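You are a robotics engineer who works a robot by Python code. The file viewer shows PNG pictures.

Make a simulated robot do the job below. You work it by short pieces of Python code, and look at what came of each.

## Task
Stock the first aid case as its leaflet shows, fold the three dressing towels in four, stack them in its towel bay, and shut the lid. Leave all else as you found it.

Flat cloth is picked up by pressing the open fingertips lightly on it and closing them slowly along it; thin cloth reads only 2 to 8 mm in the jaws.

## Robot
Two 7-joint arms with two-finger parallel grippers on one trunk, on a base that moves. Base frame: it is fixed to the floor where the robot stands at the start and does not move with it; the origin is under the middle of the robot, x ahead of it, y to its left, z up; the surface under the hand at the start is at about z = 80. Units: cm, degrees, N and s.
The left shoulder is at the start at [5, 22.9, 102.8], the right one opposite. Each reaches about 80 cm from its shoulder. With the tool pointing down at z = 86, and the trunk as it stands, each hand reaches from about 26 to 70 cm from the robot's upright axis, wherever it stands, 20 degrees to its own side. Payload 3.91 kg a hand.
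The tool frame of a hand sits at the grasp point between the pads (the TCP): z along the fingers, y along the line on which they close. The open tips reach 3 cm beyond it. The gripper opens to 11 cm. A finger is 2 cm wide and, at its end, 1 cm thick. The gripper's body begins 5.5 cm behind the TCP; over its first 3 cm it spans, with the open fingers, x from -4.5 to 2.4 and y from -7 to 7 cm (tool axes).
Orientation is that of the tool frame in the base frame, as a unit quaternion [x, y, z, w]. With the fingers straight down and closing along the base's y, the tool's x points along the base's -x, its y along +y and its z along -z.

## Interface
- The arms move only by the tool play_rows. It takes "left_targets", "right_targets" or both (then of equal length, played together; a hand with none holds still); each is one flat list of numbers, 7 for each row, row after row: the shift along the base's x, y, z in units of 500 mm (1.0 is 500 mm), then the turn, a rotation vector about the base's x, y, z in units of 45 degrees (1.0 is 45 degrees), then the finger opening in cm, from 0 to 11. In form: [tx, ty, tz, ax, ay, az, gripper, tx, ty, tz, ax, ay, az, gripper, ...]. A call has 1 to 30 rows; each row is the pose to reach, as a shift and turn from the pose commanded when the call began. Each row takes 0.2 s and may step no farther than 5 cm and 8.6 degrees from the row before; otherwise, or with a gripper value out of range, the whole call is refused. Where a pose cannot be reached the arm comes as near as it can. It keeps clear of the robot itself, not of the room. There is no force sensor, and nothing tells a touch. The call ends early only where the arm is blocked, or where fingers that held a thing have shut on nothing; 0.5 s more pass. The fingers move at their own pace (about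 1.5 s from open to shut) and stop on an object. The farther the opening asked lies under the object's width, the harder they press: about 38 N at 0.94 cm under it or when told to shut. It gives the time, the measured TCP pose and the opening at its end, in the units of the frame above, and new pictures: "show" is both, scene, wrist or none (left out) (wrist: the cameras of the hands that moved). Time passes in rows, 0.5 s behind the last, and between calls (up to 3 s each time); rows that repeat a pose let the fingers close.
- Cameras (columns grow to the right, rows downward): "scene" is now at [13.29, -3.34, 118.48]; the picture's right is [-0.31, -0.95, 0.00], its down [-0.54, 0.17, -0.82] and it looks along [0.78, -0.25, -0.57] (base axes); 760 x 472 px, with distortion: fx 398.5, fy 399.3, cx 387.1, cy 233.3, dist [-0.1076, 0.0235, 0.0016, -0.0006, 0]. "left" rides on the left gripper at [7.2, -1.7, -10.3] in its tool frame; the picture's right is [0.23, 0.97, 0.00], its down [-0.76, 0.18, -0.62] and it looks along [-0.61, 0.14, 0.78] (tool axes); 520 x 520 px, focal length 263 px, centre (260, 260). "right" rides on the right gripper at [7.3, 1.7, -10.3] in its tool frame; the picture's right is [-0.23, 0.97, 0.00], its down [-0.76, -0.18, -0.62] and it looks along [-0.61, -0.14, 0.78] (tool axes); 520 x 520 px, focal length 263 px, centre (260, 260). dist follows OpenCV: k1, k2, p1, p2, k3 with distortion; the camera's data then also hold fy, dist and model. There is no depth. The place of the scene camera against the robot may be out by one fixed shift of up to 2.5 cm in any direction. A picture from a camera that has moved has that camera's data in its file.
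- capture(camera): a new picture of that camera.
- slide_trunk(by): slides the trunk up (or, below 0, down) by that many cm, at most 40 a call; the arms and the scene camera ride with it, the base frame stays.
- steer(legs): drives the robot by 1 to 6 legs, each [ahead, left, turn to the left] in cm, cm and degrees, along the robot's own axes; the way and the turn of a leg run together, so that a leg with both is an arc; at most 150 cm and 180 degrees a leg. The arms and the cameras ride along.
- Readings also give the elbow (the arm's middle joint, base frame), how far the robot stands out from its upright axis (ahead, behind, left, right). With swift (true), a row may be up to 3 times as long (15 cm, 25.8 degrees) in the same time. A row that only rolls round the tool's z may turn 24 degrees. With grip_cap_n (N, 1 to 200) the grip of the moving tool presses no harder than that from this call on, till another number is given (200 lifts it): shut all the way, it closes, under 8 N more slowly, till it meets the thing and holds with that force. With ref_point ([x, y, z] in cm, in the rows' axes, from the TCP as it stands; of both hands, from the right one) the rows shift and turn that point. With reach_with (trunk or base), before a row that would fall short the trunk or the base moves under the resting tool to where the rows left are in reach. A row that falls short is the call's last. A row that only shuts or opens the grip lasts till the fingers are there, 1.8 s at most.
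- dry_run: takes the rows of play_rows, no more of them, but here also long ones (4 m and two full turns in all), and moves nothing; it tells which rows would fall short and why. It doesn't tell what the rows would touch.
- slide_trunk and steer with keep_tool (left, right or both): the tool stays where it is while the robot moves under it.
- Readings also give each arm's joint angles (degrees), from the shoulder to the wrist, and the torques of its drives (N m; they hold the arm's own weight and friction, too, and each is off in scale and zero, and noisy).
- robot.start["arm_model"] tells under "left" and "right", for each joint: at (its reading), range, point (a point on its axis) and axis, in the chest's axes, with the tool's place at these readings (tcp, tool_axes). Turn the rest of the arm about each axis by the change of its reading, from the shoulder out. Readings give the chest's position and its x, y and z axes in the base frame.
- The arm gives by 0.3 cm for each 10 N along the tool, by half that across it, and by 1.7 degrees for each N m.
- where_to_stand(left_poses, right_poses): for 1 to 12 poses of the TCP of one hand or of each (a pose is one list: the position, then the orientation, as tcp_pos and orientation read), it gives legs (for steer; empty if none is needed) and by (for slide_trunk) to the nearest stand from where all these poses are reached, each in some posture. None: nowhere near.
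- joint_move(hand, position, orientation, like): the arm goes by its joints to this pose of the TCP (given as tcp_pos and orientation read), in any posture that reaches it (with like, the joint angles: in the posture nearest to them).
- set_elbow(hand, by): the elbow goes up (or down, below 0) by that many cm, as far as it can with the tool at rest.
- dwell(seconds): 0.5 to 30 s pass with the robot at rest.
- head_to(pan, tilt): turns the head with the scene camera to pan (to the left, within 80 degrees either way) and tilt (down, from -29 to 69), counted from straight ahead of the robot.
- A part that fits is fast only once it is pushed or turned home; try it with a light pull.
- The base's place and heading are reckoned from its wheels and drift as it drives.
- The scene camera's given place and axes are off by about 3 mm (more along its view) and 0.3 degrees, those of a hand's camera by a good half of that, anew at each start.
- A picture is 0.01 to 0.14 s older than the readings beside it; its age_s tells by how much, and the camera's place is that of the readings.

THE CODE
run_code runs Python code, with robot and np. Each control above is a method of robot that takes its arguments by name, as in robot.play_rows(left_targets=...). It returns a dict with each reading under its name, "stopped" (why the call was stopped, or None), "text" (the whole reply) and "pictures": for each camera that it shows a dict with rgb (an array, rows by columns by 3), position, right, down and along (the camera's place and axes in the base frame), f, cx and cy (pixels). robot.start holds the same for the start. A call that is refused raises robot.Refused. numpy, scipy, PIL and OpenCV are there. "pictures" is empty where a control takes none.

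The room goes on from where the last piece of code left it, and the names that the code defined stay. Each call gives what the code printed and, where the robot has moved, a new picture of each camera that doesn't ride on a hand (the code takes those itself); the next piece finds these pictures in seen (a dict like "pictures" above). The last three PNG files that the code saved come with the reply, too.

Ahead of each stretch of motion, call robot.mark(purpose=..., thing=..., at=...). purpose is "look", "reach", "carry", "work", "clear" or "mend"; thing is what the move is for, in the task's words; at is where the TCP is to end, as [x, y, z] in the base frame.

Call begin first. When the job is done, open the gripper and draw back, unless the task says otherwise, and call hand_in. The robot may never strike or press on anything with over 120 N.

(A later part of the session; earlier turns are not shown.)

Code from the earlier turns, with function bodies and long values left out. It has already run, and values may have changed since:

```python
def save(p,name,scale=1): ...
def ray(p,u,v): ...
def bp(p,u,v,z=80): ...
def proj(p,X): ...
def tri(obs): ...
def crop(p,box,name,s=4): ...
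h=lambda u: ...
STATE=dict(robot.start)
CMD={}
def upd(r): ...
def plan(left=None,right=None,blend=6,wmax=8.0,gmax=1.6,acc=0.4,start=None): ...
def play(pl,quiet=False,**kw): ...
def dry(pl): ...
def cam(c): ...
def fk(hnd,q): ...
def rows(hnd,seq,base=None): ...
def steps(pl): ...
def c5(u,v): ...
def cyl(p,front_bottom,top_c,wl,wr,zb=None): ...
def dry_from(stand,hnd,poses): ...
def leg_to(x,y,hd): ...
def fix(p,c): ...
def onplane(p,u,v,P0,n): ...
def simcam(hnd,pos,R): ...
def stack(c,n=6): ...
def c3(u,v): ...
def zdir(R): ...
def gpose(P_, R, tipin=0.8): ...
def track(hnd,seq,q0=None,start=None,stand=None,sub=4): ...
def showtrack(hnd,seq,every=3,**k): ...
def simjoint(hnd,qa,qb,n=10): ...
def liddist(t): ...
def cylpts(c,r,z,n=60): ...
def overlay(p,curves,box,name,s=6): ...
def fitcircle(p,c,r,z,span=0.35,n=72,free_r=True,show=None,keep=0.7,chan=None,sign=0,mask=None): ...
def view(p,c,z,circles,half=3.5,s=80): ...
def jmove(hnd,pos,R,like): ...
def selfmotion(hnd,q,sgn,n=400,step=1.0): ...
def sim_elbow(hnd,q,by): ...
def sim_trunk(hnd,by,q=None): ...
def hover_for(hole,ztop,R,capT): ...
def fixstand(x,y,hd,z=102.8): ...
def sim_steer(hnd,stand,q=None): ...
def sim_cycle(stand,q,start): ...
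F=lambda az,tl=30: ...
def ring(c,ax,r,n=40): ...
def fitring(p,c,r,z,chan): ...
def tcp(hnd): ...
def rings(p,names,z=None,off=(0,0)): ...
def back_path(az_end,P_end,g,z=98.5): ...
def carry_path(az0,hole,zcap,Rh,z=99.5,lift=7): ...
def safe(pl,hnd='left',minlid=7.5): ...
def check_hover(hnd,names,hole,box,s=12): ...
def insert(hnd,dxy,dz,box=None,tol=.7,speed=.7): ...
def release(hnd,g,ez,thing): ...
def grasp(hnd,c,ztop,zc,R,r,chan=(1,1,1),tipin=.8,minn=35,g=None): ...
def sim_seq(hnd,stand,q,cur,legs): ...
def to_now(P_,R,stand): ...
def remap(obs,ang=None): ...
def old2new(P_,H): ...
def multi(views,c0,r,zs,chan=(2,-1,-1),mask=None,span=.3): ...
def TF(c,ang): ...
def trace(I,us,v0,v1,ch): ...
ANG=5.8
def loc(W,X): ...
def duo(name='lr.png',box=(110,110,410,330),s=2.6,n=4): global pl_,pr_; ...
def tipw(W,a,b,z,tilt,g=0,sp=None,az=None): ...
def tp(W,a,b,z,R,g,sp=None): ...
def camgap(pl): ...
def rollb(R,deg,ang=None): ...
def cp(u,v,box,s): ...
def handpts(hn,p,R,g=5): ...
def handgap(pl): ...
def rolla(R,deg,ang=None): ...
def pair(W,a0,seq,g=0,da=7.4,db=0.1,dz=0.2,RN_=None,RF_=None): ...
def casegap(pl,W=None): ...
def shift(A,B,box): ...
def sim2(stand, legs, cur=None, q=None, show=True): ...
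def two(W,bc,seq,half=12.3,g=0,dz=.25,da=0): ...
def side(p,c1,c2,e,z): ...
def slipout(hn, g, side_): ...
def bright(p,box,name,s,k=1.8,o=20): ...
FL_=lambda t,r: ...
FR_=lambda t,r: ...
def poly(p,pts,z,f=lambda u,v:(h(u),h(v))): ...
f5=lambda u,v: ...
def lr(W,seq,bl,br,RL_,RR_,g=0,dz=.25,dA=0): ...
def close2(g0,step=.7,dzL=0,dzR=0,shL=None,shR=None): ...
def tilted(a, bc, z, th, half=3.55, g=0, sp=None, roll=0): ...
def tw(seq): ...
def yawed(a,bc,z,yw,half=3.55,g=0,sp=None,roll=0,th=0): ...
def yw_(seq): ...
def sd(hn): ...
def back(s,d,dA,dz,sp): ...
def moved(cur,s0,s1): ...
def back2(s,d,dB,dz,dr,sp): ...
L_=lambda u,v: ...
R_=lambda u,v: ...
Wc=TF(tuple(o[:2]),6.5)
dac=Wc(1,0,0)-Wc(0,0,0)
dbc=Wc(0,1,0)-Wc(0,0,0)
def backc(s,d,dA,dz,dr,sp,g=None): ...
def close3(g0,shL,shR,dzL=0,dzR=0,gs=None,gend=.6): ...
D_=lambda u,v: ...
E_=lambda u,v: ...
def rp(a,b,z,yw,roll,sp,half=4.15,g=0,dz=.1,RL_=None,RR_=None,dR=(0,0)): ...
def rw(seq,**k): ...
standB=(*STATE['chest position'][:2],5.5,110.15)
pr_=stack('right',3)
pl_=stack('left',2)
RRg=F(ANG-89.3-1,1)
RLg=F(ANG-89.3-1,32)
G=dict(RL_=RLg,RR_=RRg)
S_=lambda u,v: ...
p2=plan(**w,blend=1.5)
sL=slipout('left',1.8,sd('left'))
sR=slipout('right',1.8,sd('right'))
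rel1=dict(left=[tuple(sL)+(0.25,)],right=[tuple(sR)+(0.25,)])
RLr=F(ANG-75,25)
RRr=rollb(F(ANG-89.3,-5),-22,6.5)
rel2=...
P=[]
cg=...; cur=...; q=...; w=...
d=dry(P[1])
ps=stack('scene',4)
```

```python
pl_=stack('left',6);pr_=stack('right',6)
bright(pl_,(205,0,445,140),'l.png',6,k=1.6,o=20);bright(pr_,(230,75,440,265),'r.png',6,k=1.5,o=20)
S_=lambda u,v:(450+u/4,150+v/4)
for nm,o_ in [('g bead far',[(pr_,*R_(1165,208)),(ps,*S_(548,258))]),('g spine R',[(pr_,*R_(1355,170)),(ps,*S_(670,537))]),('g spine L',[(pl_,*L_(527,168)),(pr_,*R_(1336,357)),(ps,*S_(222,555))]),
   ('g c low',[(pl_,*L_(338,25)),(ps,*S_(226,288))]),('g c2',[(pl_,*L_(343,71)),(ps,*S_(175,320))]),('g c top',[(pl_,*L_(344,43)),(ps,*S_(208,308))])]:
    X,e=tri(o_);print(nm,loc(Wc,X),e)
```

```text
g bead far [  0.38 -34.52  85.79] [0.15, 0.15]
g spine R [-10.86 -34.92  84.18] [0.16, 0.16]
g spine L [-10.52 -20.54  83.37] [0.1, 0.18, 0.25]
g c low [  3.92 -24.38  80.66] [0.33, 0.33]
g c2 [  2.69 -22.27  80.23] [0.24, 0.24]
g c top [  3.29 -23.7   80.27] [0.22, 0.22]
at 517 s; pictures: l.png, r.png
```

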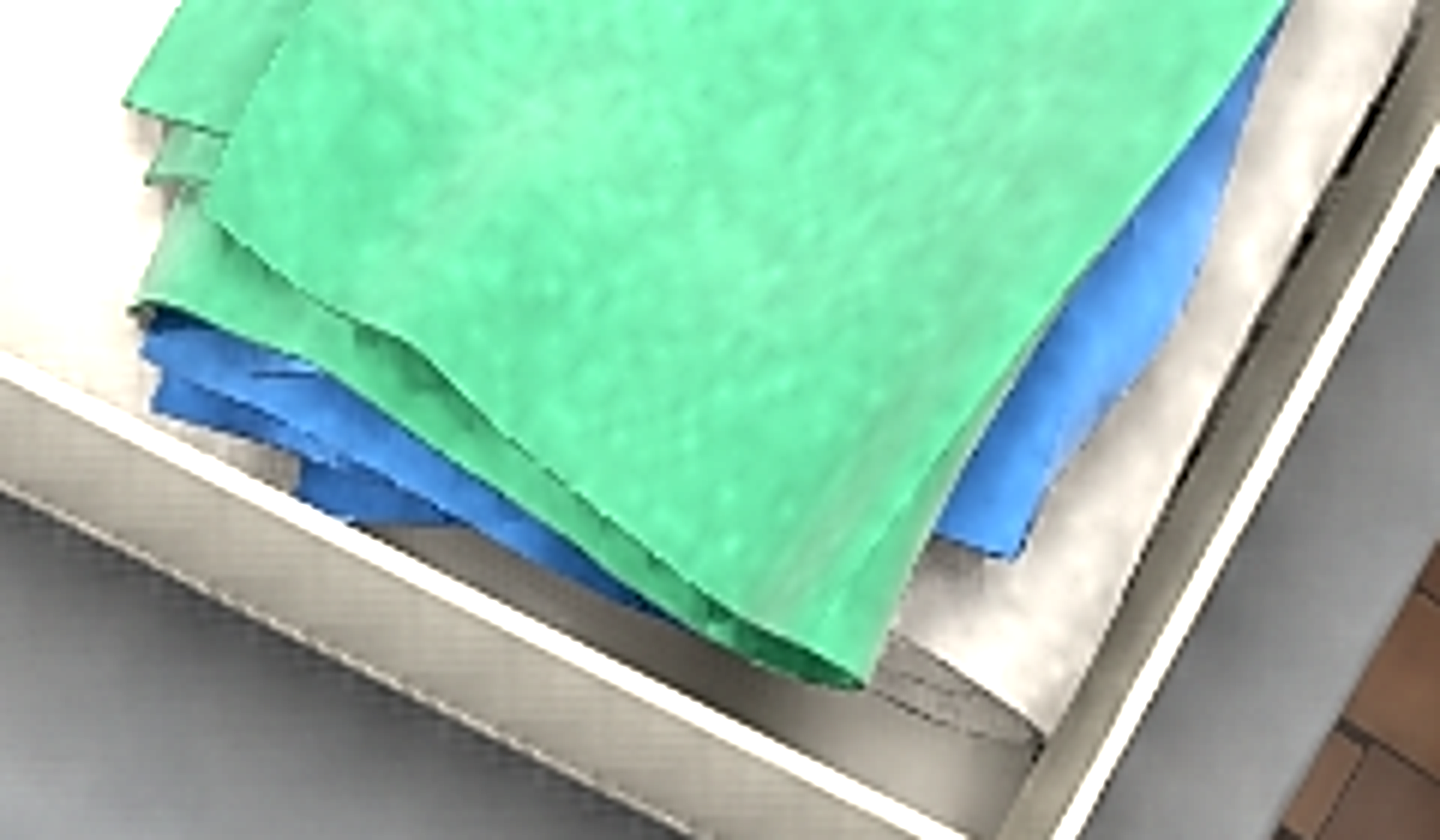

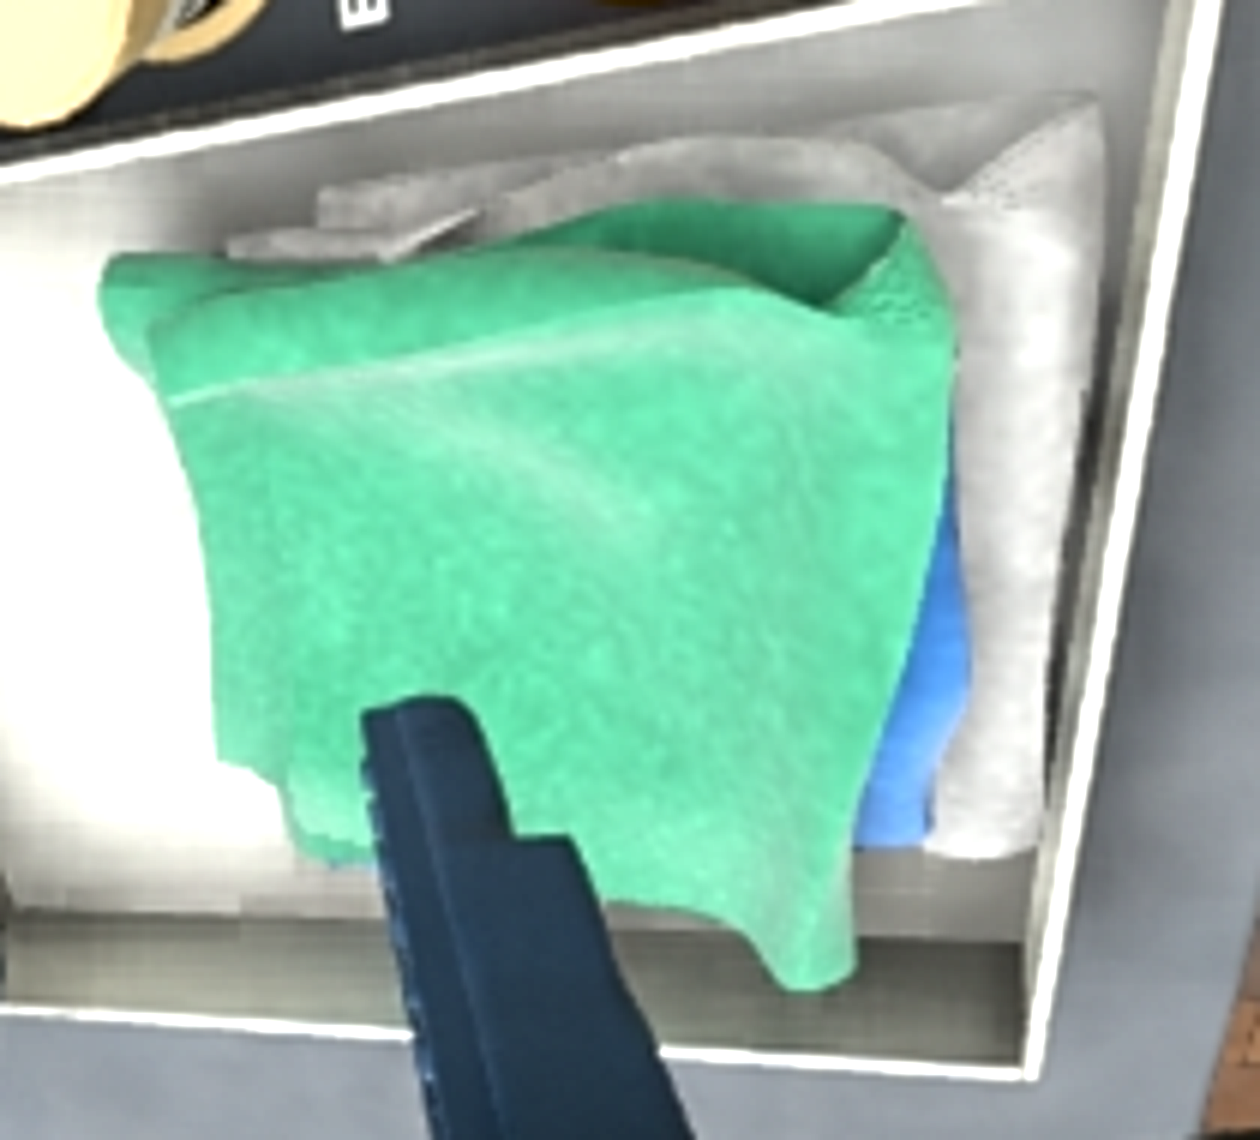

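```python
stack_final=(ps,pl_,pr_)
robot.mark(purpose='look',thing='lid of the first aid case',at=list(map(float,CMD['right'][0])))
r=robot.head_to(pan=-25,tilt=28);upd(r)
ps=stack('scene',5);save(ps,'s.png',2)
```

```text
at 518 s; pictures: scene, s.png
```

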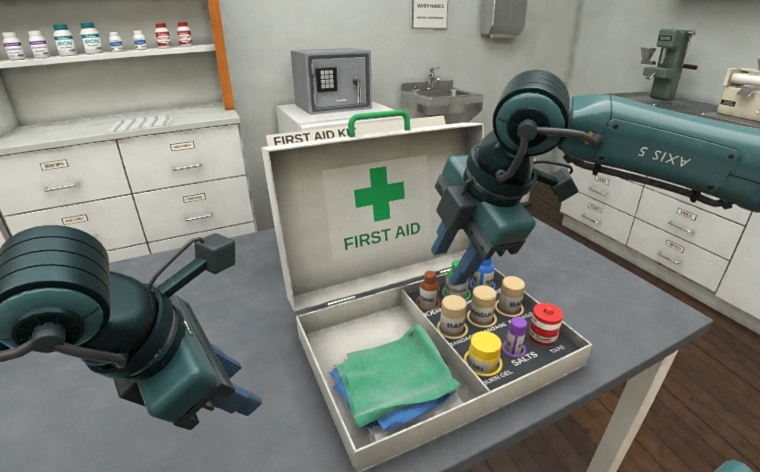

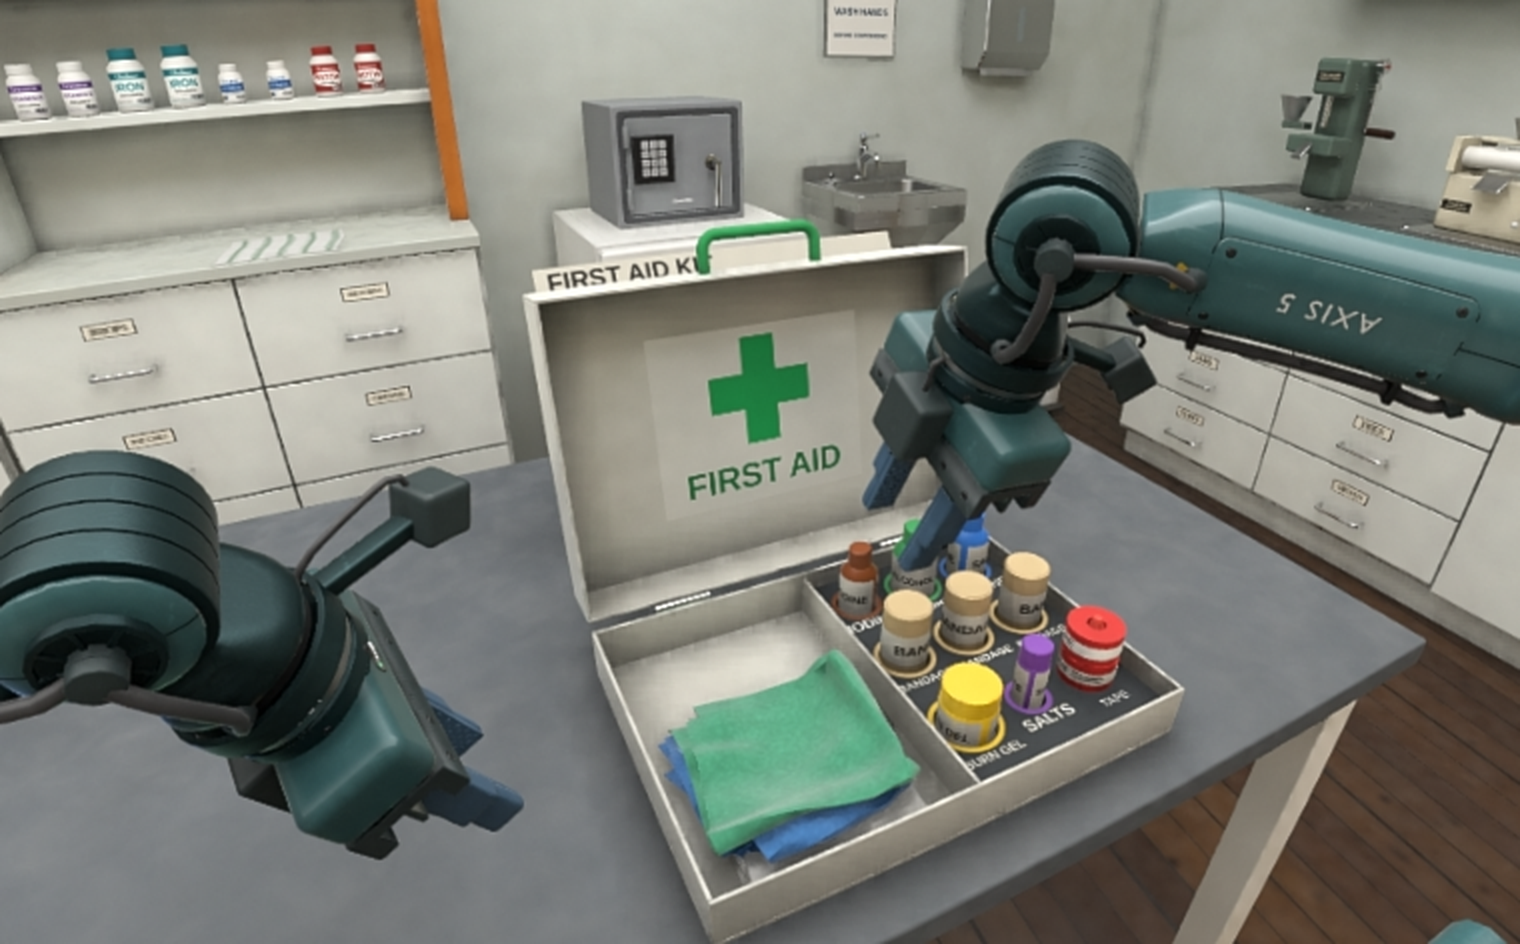

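```python
bright(ps,(330,95,430,150),'s.png',12,k=1.2,o=10)
def onb(p,u,v,b): return loc(Wc,onplane(p,u,v,Wc(0,b,0),dbc))
def ona(p,u,v,a): return loc(Wc,onplane(p,u,v,Wc(a,0,0),dac))
for nm,uv,z in [('NL',(712,905),84.3),('NR',(1184,690),84.3),('FL',(594,632),84.3),('divN',(979,783),84.3)]:
    print(nm,loc(Wc,bp(ps,uv[0]/2,uv[1]/2,z)))
print('rimL top',onb(ps,537/2,302/2,-18.6),'rimL back',onb(ps,524/2,294/2,-18.6),'rimL bot',onb(ps,591/2,621/2,-18.6))
print('rimR top',onb(ps,967/2,249/2,-56.3),onb(ps,967/2,249/2,-56.8))
for a in(18.5,19.5,20.5,21.5):
    print(a,[ona(ps,u/2,v/2,a).tolist() for u,v in[(703,272),(814,259),(760,229)]])
```

```text
NL [-14.48 -18.81  84.3 ]
NR [-14.49 -56.71  84.3 ]
FL [ 11.53 -18.99  84.3 ]
divN [-14.18 -37.51  84.3 ]
rimL top [ 14.46 -18.6  110.78] rimL back [ 20.3  -18.6  109.88] rimL bot [  9.86 -18.6   86.78]
rimR top [ 16.12 -56.3  110.41] [ 16.73 -56.8  110.24]
18.5 [[18.5, -32.27, 110.32], [18.5, -42.18, 110.33], [18.5, -37.24, 113.24]]
19.5 [[19.5, -32.65, 110.05], [19.5, -42.72, 110.06], [19.5, -37.7, 113.02]]
20.5 [[20.5, -33.02, 109.78], [20.5, -43.27, 109.79], [20.5, -38.16, 112.8]]
21.5 [[21.5, -33.39, 109.51], [21.5, -43.81, 109.52], [21.5, -38.61, 112.58]]
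at 518 s; pictures: s.png
```

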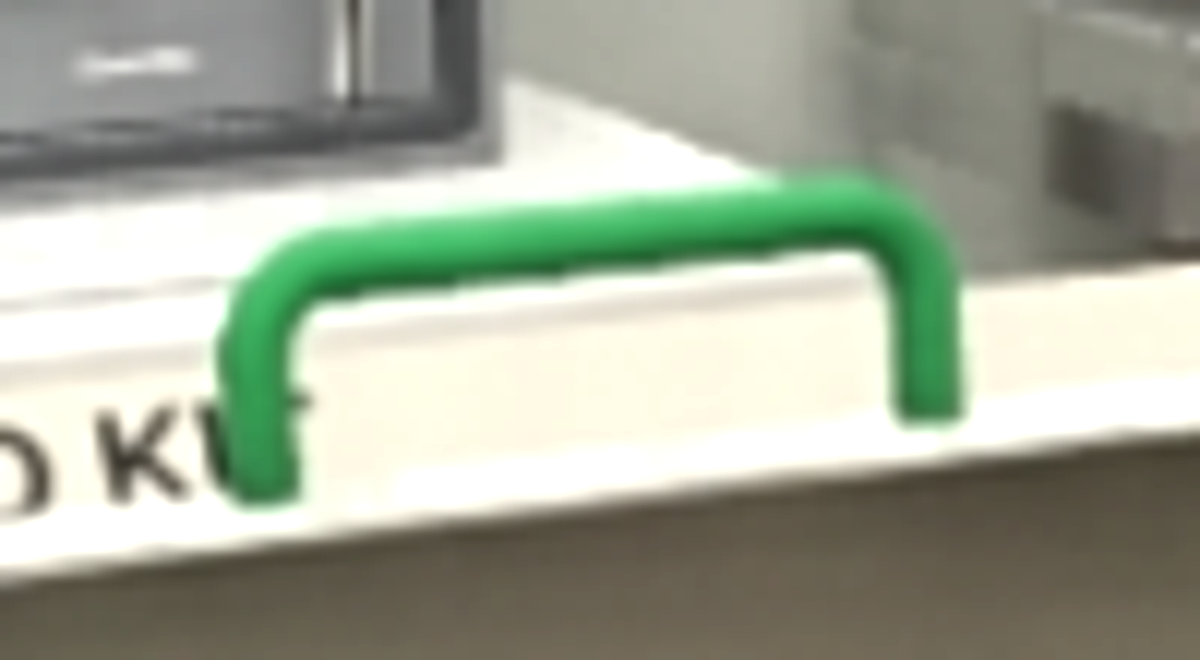

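```python
Ha,Hz,Lr,Hh=12.3,84.5,29.3,2.9
def barp(phi,b=-37.6): 
    f=np.radians(phi);return Wc(Ha-Lr*np.cos(f)+Hh*np.sin(f),b,Hz+Lr*np.sin(f)+Hh*np.cos(f))
def RH(t,s=0,flip=False): return rollb(F(6.5+(90 if flip else -90),-s if flip else s),-t,6.5)
def hw(phi,t,s,g,sp,flip=False,tin=1.3,backoff=0):
    R=RH(t,s,flip);return (gpose(barp(phi),R,tin)-backoff*zdir(R),R,g,sp)
x,y=STATE['chest position'][:2]
for flip in(False,True):
 for dzt,t0,t1,s0,s1 in [(0,48,70,0,-22),(10,42,70,0,0),(10,42,60,0,-15),(14,40,65,-5,-5),(10,42,80,-8,-8)]:
    stand=(x,y,5.5,110.15+dzt);cur={hn:[CMD[hn][0]+[0,0,dzt],CMD[hn][1],CMD[hn][2]] for hn in CMD};q={hn:np.array(STATE[hn+'_joint angles']) for hn in CMD}
    ph=np.linspace(100.5,0,9)
    app=[hw(100.5,t0,s0,2.8,3,flip,backoff=6),hw(100.5,t0,s0,2.8,1,flip)]
    if flip: app=[tp(Wc,3,-37,113,F(6.5,30),3,4)]+app
    legs=[('app',dict(right=app)),('arc',dict(right=[hw(f,t0+(t1-t0)*(1-f/100.5),s0+(s1-s0)*(1-f/100.5),1,2,flip) for f in ph[1:]]))]
    print(flip,dzt,t0,t1,s0,s1);sim2(stand,legs,cur=cur,q=q)
```

```text
False 0 48 70 0 -22
app      | r [111, 39, -97, 59, -96, 59, 112] e0.0 J2min 39 J4 59-114 lid 20
arc      | r [99, 120, -137, 135, -120, -4, 95] e0.3 J2min 41 J4 63-144 lid 21
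False 10 42 70 0 0
app      | r [104, 39, -100, 61, -96, 55, 114] e0.0 J2min 39 J4 61-114 lid 21
arc      | r [100, 118, -139, 135, -161, 14, 139] e9.0 J2min 42 J4 65-143 lid 21
False 10 42 60 0 -15
app      | r [104, 39, -100, 61, -96, 55, 114] e0.0 J2min 39 J4 61-114 lid 21
arc      | r [104, 113, -147, 130, -164, 7, 142] e3.3 J2min 41 J4 64-141 lid 21
False 14 40 65 -5 -5
app      | r [99, 40, -100, 58, -90, 51, 108] e0.0 J2min 40 J4 58-113 lid 21
arc      | r [102, 113, -146, 129, -162, 10, 141] e8.4 J2min 42 J4 63-141 lid 21
False 10 42 80 -8 -8
app      | r [102, 41, -97, 58, -86, 53, 103] e0.0 J2min 41 J4 58-113 lid 20
arc      | r [96, 119, -138, 130, -163, -3, 135] e10.0 J2min 43 J4 62-142 lid 21
True 0 48 70 0 -22
app      | r [111, 39, -97, 59, -96, 58, -68] e0.0 J2min 39 J4 59-115 lid 20
arc      | r [98, 120, -136, 135, -120, -4, -85] e0.3 J2min 41 J4 63-144 lid 21
True 10 42 70 0 0
app      | r [105, 39, -103, 61, -94, 54, -66] e0.0 J2min 39 J4 61-115 lid 21
arc      | r [102, 120, -141, 135, -160, 13, -44] e8.7 J2min 41 J4 65-143 lid 21
True 10 42 60 0 -15
app      | r [105, 39, -103, 61, -94, 54, -66] e0.0 J2min 39 J4 61-115 lid 21
arc      | r [104, 113, -147, 130, -164, 7, -38] e3.3 J2min 41 J4 64-141 lid 21
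True 14 40 65 -5 -5
app      | r [101, 40, -102, 58, -88, 50, -73] e0.0 J2min 40 J4 58-115 lid 21
arc      | r [76, 98, -121, 127, -162, 15, -26] e9.9 J2min 42 J4 63-140 lid 21
True 10 42 80 -8 -8
app      | r [102, 41, -98, 58, -85, 52, -77] e0.0 J2min 41 J4 58-115 lid 20
arc      | r [97, 119, -138, 130, -162, -3, -46] e9.9 J2min 43 J4 62-142 lid 21
at 518 s; pictures: none, as the robot has not moved
```

```python
res=[]
for dzt in(0,6,12):
 for t0 in(42,50):
  for t1 in(35,45,55):
   for s0,s1 in[(0,-15),(0,-28),(-10,-20),(-10,-32),(-20,-20)]:
    stand=(x,y,5.5,110.15+dzt);cur={'right':[CMD['right'][0]+[0,0,dzt],CMD['right'][1],CMD['right'][2]]}
    ph=np.linspace(100.5,0,9)
    w=[hw(100.5,t0,s0,2.8,4,backoff=6),hw(100.5,t0,s0,2.8,4)]+[hw(f,t0+(t1-t0)*(1-f/100.5),s0+(s1-s0)*(1-f/100.5),1,4) for f in ph[1:]]
    p_=plan(right=w,start=cur,blend=2)['right'];t=track('right',p_,stand=stand);Q=np.array([a[0] for a in t]);e=max(a[2] for a in t)
    m=min(np.abs(Q[:,5]).min()-10,144-Q[:,3].max(),Q[:,3].min()-25,164+Q[:,4].min(),172-Q[:,6].max(),147+Q[:,2].min())
    res.append((round(m-100*(e>.1),1),dzt,t0,t1,s0,s1,Q[-1].round().tolist(),Q[:,3].min().round(),Q[:,3].max().round(),loc(Wc,t[-1][1][3]).round().tolist()))
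for r_ in sorted(res,reverse=True)[:14]: print(r_)
print([r_ for r_ in sorted(res,reverse=True) if r_[1]==0][:4])
```

```text
(np.float64(14.4), 6, 42, 35, -10, -32, [96.0, 104.0, -126.0, 124.0, -71.0, 29.0, 75.0], np.float64(56.0), np.float64(130.0), [-53.0, -58.0, 114.0])
(np.float64(13.9), 6, 50, 35, -10, -32, [97.0, 104.0, -126.0, 124.0, -71.0, 29.0, 75.0], np.float64(69.0), np.float64(130.0), [-53.0, -58.0, 114.0])
(np.float64(12.8), 0, 42, 35, -10, -32, [103.0, 110.0, -118.0, 129.0, -74.0, 42.0, 84.0], np.float64(51.0), np.float64(131.0), [-55.0, -57.0, 107.0])
(np.float64(12.6), 0, 50, 35, -10, -32, [103.0, 110.0, -118.0, 129.0, -74.0, 42.0, 84.0], np.float64(63.0), np.float64(131.0), [-55.0, -57.0, 107.0])
(np.float64(11.1), 6, 50, 45, -10, -32, [103.0, 109.0, -135.0, 125.0, -66.0, 21.0, 59.0], np.float64(69.0), np.float64(132.0), [-55.0, -57.0, 113.0])
(np.float64(11.1), 6, 42, 45, -10, -32, [103.0, 109.0, -135.0, 125.0, -66.0, 21.0, 59.0], np.float64(56.0), np.float64(132.0), [-55.0, -57.0, 113.0])
(np.float64(11.1), 6, 42, 35, 0, -28, [98.0, 105.0, -127.0, 127.0, -85.0, 28.0, 88.0], np.float64(60.0), np.float64(133.0), [-53.0, -58.0, 114.0])
(np.float64(10.5), 6, 50, 35, 0, -28, [98.0, 105.0, -127.0, 127.0, -85.0, 28.0, 88.0], np.float64(73.0), np.float64(133.0), [-53.0, -58.0, 114.0])
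(np.float64(10.3), 0, 42, 45, -10, -32, [105.0, 115.0, -124.0, 131.0, -73.0, 33.0, 73.0], np.float64(50.0), np.float64(134.0), [-58.0, -56.0, 106.0])
(np.float64(10.0), 0, 50, 45, -10, -32, [105.0, 115.0, -123.0, 131.0, -73.0, 33.0, 73.0], np.float64(62.0), np.float64(134.0), [-58.0, -56.0, 106.0])
(np.float64(9.8), 0, 42, 35, 0, -28, [105.0, 111.0, -119.0, 132.0, -83.0, 43.0, 93.0], np.float64(55.0), np.float64(134.0), [-56.0, -57.0, 107.0])
(np.float64(9.5), 0, 50, 35, 0, -28, [105.0, 111.0, -119.0, 132.0, -83.0, 43.0, 93.0], np.float64(67.0), np.float64(134.0), [-56.0, -57.0, 107.0])
(np.float64(9.0), 6, 42, 35, -20, -20, [93.0, 104.0, -123.0, 132.0, -111.0, 29.0, 114.0], np.float64(49.0), np.float64(135.0), [-53.0, -58.0, 115.0])
(np.float64(8.7), 6, 50, 35, -20, -20, [93.0, 104.0, -123.0, 132.0, -111.0, 29.0, 114.0], np.float64(62.0), np.float64(135.0), [-53.0, -58.0, 115.0])
[(np.float64(12.8), 0, 42, 35, -10, -32, [103.0, 110.0, -118.0, 129.0, -74.0, 42.0, 84.0], np.float64(51.0), np.float64(131.0), [-55.0, -57.0, 107.0]), (np.float64(12.6), 0, 50, 35, -10, -32, [103.0, 110.0, -118.0, 129.0, -74.0, 42.0, 84.0], np.float64(63.0), np.float64(131.0), [-55.0, -57.0, 107.0]), (np.float64(10.3), 0, 42, 45, -10, -32, [105.0, 115.0, -124.0, 131.0, -73.0, 33.0, 73.0], np.float64(50.0), np.float64(134.0), [-58.0, -56.0, 106.0]), (np.float64(10.0), 0, 50, 45, -10, -32, [105.0, 115.0, -123.0, 131.0, -73.0, 33.0, 73.0], np.float64(62.0), np.float64(134.0), [-58.0, -56.0, 106.0])]
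at 518 s; pictures: none, as the robot has not moved
```

```python
t0,t1,s0,s1=40,50,-10,-30
pre=hw(100.5,t0,s0,2.6,3,tin=1.0,backoff=6.5)
print(loc(Wc,pre[0]+3*zdir(pre[1])))
RLrest=F(ANG-55,18)
pl=plan(right=[tp(Wc,3,-37.5,113,RH(32,-8),3,4.5),pre],left=[tp(Wc,-10,1,96,F(ANG-65,22),4.5,4),tp(Wc,-12,10,97,RLrest,5,4)],blend=5)
for hn in pl:
    t=track(hn,pl[hn]);Q=np.array([a[0] for a in t]);print(hn,Q.min(0).round(),Q.max(0).round(),max(a[2] for a in t).round(2),liddist(t).min())
cg=casegap(pl,Wc);d=dry(pl);print(cg,handgap(pl).min(),d)
assert d.startswith('every') and min(v.min() for v in cg.values())>=3 and handgap(pl).min()>2.5
robot.mark(purpose='reach',thing='lid of the first aid case',at=list(map(float,hw(100.5,t0,s0,2.6,3,tin=1.0)[0])))
hs=ps
play(pl)
pr_=stack('right',4);save(pr_,'r.png',2.4)
```

```text
[ 17.01 -38.56 116.93]
left [  91.   28.  -86.  114. -102.   69.   13.] [ 96.  57. -81. 127. -83.  82.  16.] 0.01 38.1
right [ 116.   40. -101.   51.  -88.   73.   98.] [122.  70. -93. 113. -80.  81. 132.] 0.02 27.0
{'left': array([12.7, 12.9, 22.3, 29.2, 29.7, 22. ]), 'right': array([21.6, 16.4, 21.8, 15.1, 11.2,  5.4])} 20.8 every row is in reach
rows 10
t=520.8 stopped=None
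 left: [43.85, 18.75, 99.86] err [0.01 0.09 0.01] rot 0.4 open 4.9 J [96.8, 56.9, -81.4, 126.4, -83.1, 81.6, 15.5] elb [25.79, 49.2, 112.68]
 right: [76.98, -27.63, 119.23] err [0.04 0.1  0.04] rot 0.3 open 2.53 J [116.4, 39.9, -92.7, 51.5, -80.7, 72.8, 98.5] elb [38.8, -38.9, 121.3]
 base [6.7, -0.74, 5.5] chest [7.24, -0.66, 110.23]
at 521 s; pictures: scene, r.png
```

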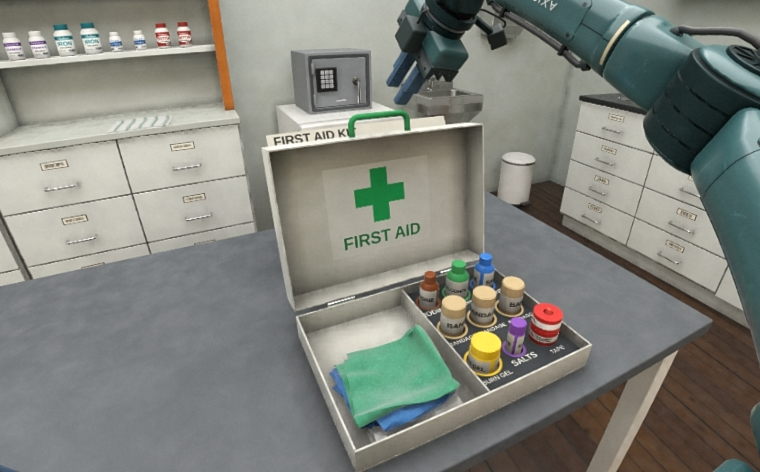

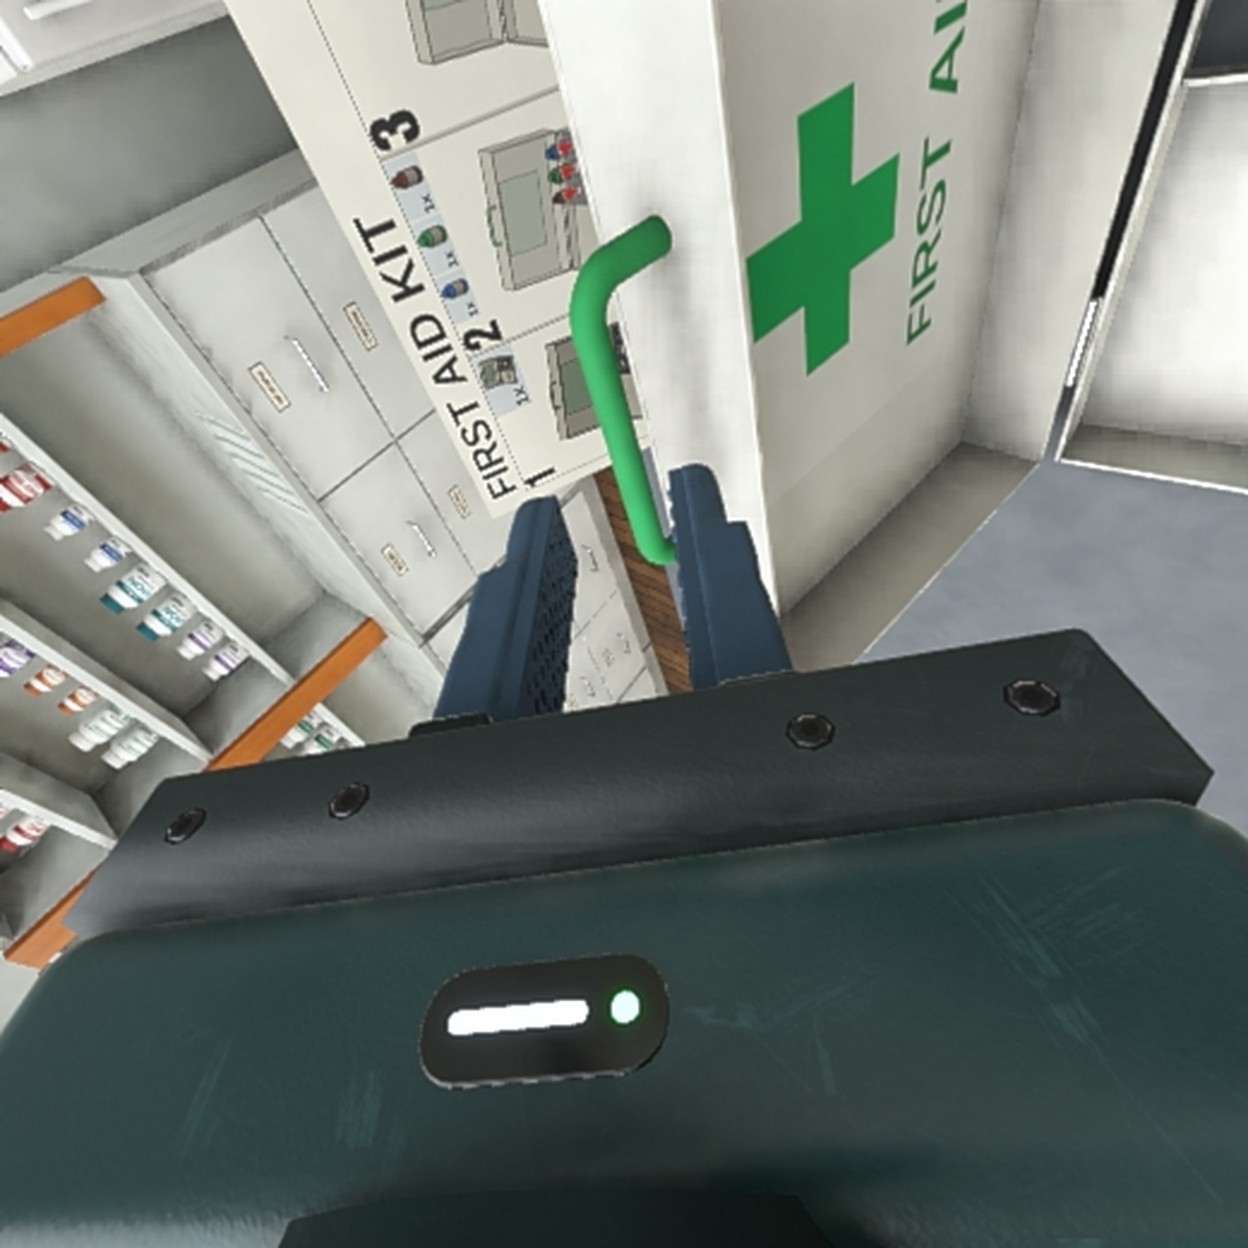

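```python
Q_=lambda u,v:(u/2.4,v/2.4);C_=lambda u,v:(330+u/12,95+v/12)
X,e=tri([(pr_,*Q_(652,236)),(hs,*C_(930,412))]);print('right post base',loc(Wc,X),e)
X,e=tri([(pr_,*Q_(594,285)),(hs,*C_(900,228))]);print('right bend',loc(Wc,X),e)
X,e=tri([(pr_,*Q_(657,553)),(hs,*C_(275,285))]);print('left bend',loc(Wc,X),e)
o,w1=ray(pr_,*Q_(590,335));_,w2=ray(pr_,*Q_(646,525));n=np.cross(w1,w2);n/=np.linalg.norm(n)
for uv in[(380,258),(600,236),(800,212)]:
    print('bar',loc(Wc,onplane(hs,*C_(*uv),o,n)))
print('FL corner by right cam',loc(Wc,bp(pr_,*Q_(1057,459),84.3)),'div far',loc(Wc,bp(pr_,*Q_(1186,80),84.3)))
print('lid rim bottom-left',onb(pr_,*Q_(1041,460),-18.7),'rim top-left',onb(pr_,*Q_(779,618),-18.7))
print('hinge pin',[loc(Wc,bp(pr_,*Q_(1085,340),z)) for z in(84.3,84.6)])
ps=cam('scene');tp_=np.array(STATE['right_tcp_pos'])+3*zdir(CMD['right'][1]);print(proj(ps,tp_))
bright(ps,(370,40,450,140),'s.png',10,k=1.5,o=10)
```

```text
right post base [ 19.59 -42.49 110.39] [0.44, 0.44]
right bend [ 19.78 -42.21 112.89] [0.29, 0.29]
left bend [ 19.93 -33.01 112.93] [0.27, 0.27]
bar [ 20.71 -34.98 112.72]
bar [ 20.85 -38.32 112.7 ]
bar [ 20.9  -41.44 112.76]
FL corner by right cam [ 11.99 -19.08  84.3 ] div far [ 11.86 -38.07  84.3 ]
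lid rim bottom-left [ 12.85 -18.7   84.16] rim top-left [ 21.21 -18.7  103.49]
hinge pin [array([ 12.51, -26.83,  84.3 ]), array([ 12.48, -26.99,  84.6 ])]
[[390.8   91.41]]
at 521 s; pictures: s.png
```

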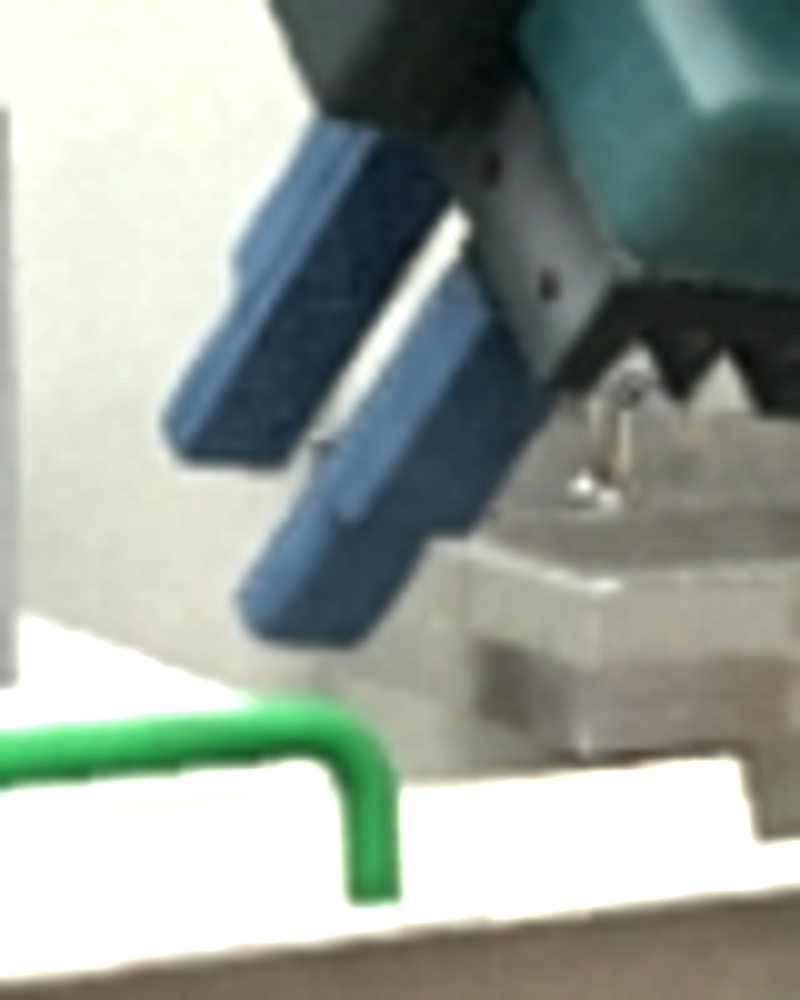

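```python
C2=lambda u,v:(330+u/12-6-.46,95+v/12-3.8-.46)
for nm,a_,b_ in[('right post base',(652,236),(930,412)),('right bend',(594,285),(900,228)),('left bend',(657,553),(275,285))]:
    X,e=tri([(pr_,*Q_(*a_)),(hs,*C2(*b_))]);print(nm,loc(Wc,X),e)
for uv in[(380,258),(600,236),(800,212)]:
    print('bar',loc(Wc,onplane(hs,*C2(*uv),o,n)))
# bar diameter from the hand camera
Xb=onplane(hs,*C2(600,236),o,n);d_=(Xb-np.array(pr_['position']))@np.array(pr_['along']);print('diam',32/2.4/263*d_)
R_now=CMD['right'][1];print('in tool',R_now.inv().apply(Xb-np.array(STATE['right_tcp_pos'])))
```

```text
right post base [ 20.05 -42.04 110.63] [0.21, 0.21]
right bend [ 20.31 -41.74 113.08] [0.33, 0.33]
left bend [ 20.41 -32.42 113.1 ] [0.27, 0.27]
bar [ 19.56 -33.44 113.74]
bar [ 19.68 -36.65 113.73]
bar [ 19.71 -39.64 113.81]
diam 0.9765283414381382
in tool [-1.06  0.07  7.41]
at 521 s; pictures: none, as the robot has not moved
```

```python
HA,HZ=12.45,84.75;TH0,TH1=105.2,5.5
def hw2(th,g,sp,tin=1.2,backoff=0,b=-37.4):
    k=(TH0-th)/(TH0-TH1);r_=29.55-.15*k;f=np.radians(th);R=RH(t0+(t1-t0)*k,s0+(s1-s0)*k)
    return (gpose(Wc(HA-r_*np.cos(f),b,HZ+r_*np.sin(f)),R,tin)-backoff*zdir(R),R,g,sp)
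pl=plan(right=[hw2(TH0,2.4,1.5,backoff=2),hw2(TH0,2.3,.8)],blend=1)
d=dry(pl);print(d);assert d.startswith('every')
play(pl,quiet=True)
pr_=cam('right');crop(pr_,(160,110,380,320),'r.png',4)
p_,R__,_=CMD['right']
play(dict(right=[(p_,R__,0)]),grip_cap_n=6)
pr_=cam('right');crop(pr_,(160,110,380,320),'r2.png',4)
ps=cam('scene');bright(ps,(330,60,450,150),'s.png',8,k=1.3,o=10)
```

```text
every row is in reach
rows 1
t=523.7 stopped=None
 left: [43.85, 18.74, 99.87] err [0.01 0.08 0.02] rot 0.3 open 4.9 J [96.8, 56.8, -81.4, 126.4, -83.1, 81.7, 15.5] elb [25.79, 49.2, 112.68]
 right: [80.66, -25.85, 114.58] err [-0.05  0.08 -0.04] rot 0.3 open 0.99 J [110.2, 33.9, -92.4, 43.0, -80.5, 67.7, 94.8] elb [41.2, -36.02, 119.39]
 base [6.69, -0.74, 5.4] chest [7.23, -0.66, 110.23]
at 524 s; pictures: scene, r.png, r2.png, s.png
```

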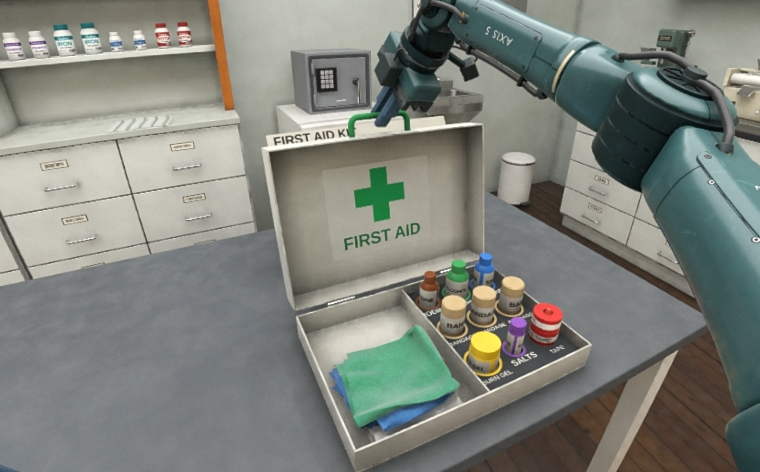

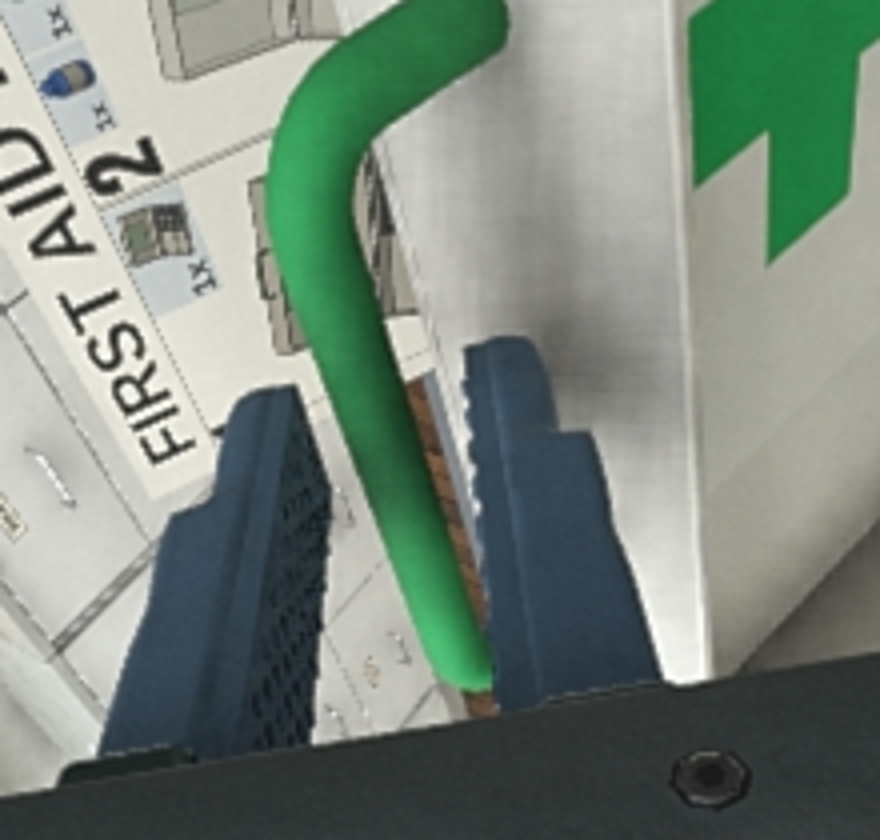

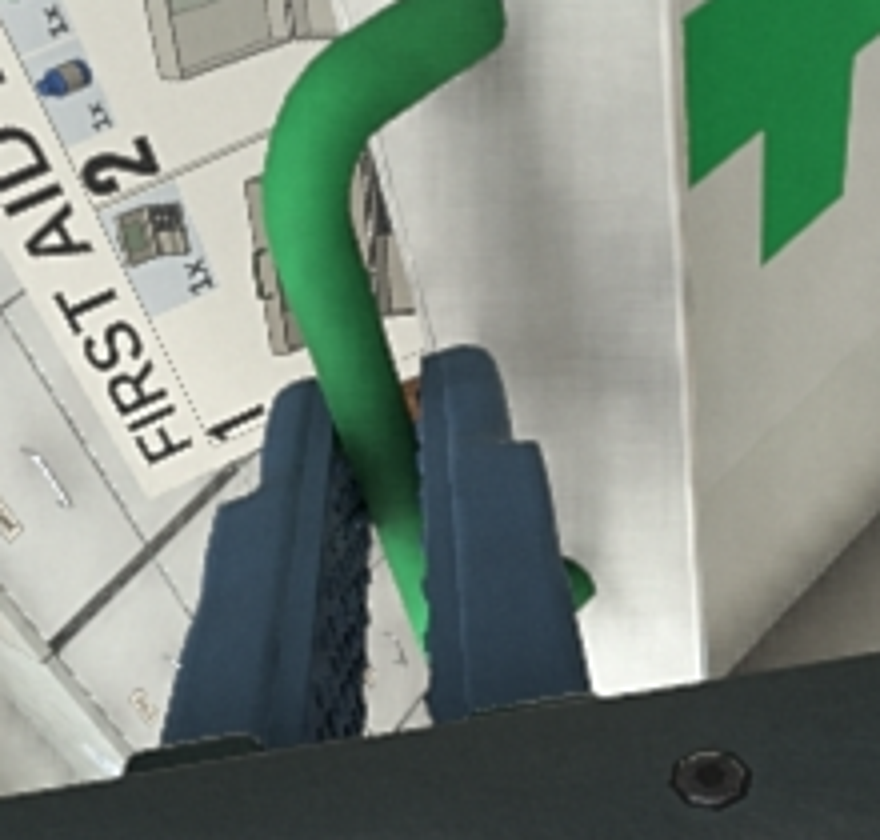

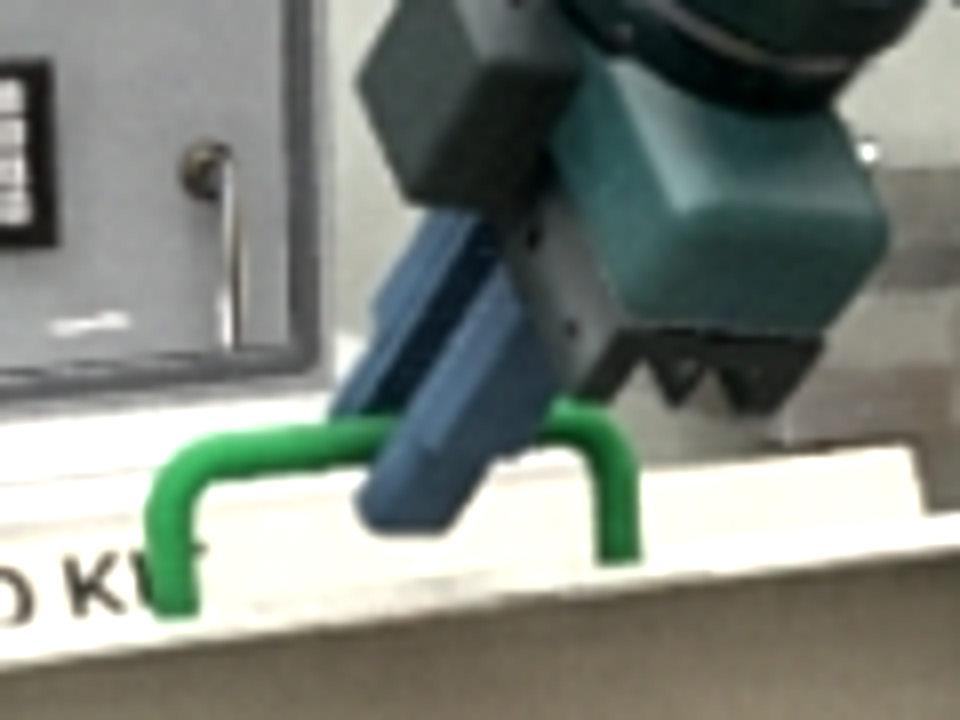

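```python
robot.mark(purpose='work',thing='lid of the first aid case',at=list(map(float,hw2(TH1,0,1)[0])))
pl=plan(right=[hw2(th,0,2.0) for th in np.linspace(TH0,52,12)[1:]],blend=.8)
t=track('right',pl['right']);Q=np.array([a[0] for a in t]);print(Q.min(0).round(),Q.max(0).round(),max(a[2] for a in t).round(2))
d=dry(pl);print(d);assert d.startswith('every')
play(pl)
pr_=cam('right');crop(pr_,(120,60,440,320),'r.png',3)
ps=cam('scene');bright(ps,(260,60,660,472),'s.png',3,k=1.2,o=10)
```

```text
[111.  36. -92.  47. -82.  60.  96.] [116.  88. -91. 120. -81.  67. 115.] 0.02
every row is in reach
rows 15
t=527.1 stopped=None
 left: [43.84, 18.74, 99.87] err [-0.    0.08  0.02] rot 0.3 open 4.9 J [96.8, 56.8, -81.4, 126.3, -83.0, 81.7, 15.5] elb [25.79, 49.2, 112.68]
 right: [54.87, -29.09, 109.15] err [-0.09  0.1  -0.01] rot 0.4 open 1.01 J [113.6, 88.8, -90.6, 120.3, -82.1, 60.6, 114.5] elb [20.0, -53.49, 111.21]
 base [6.7, -0.74, 5.5] chest [7.22, -0.67, 110.18]
at 527 s; pictures: scene, r.png, s.png
```

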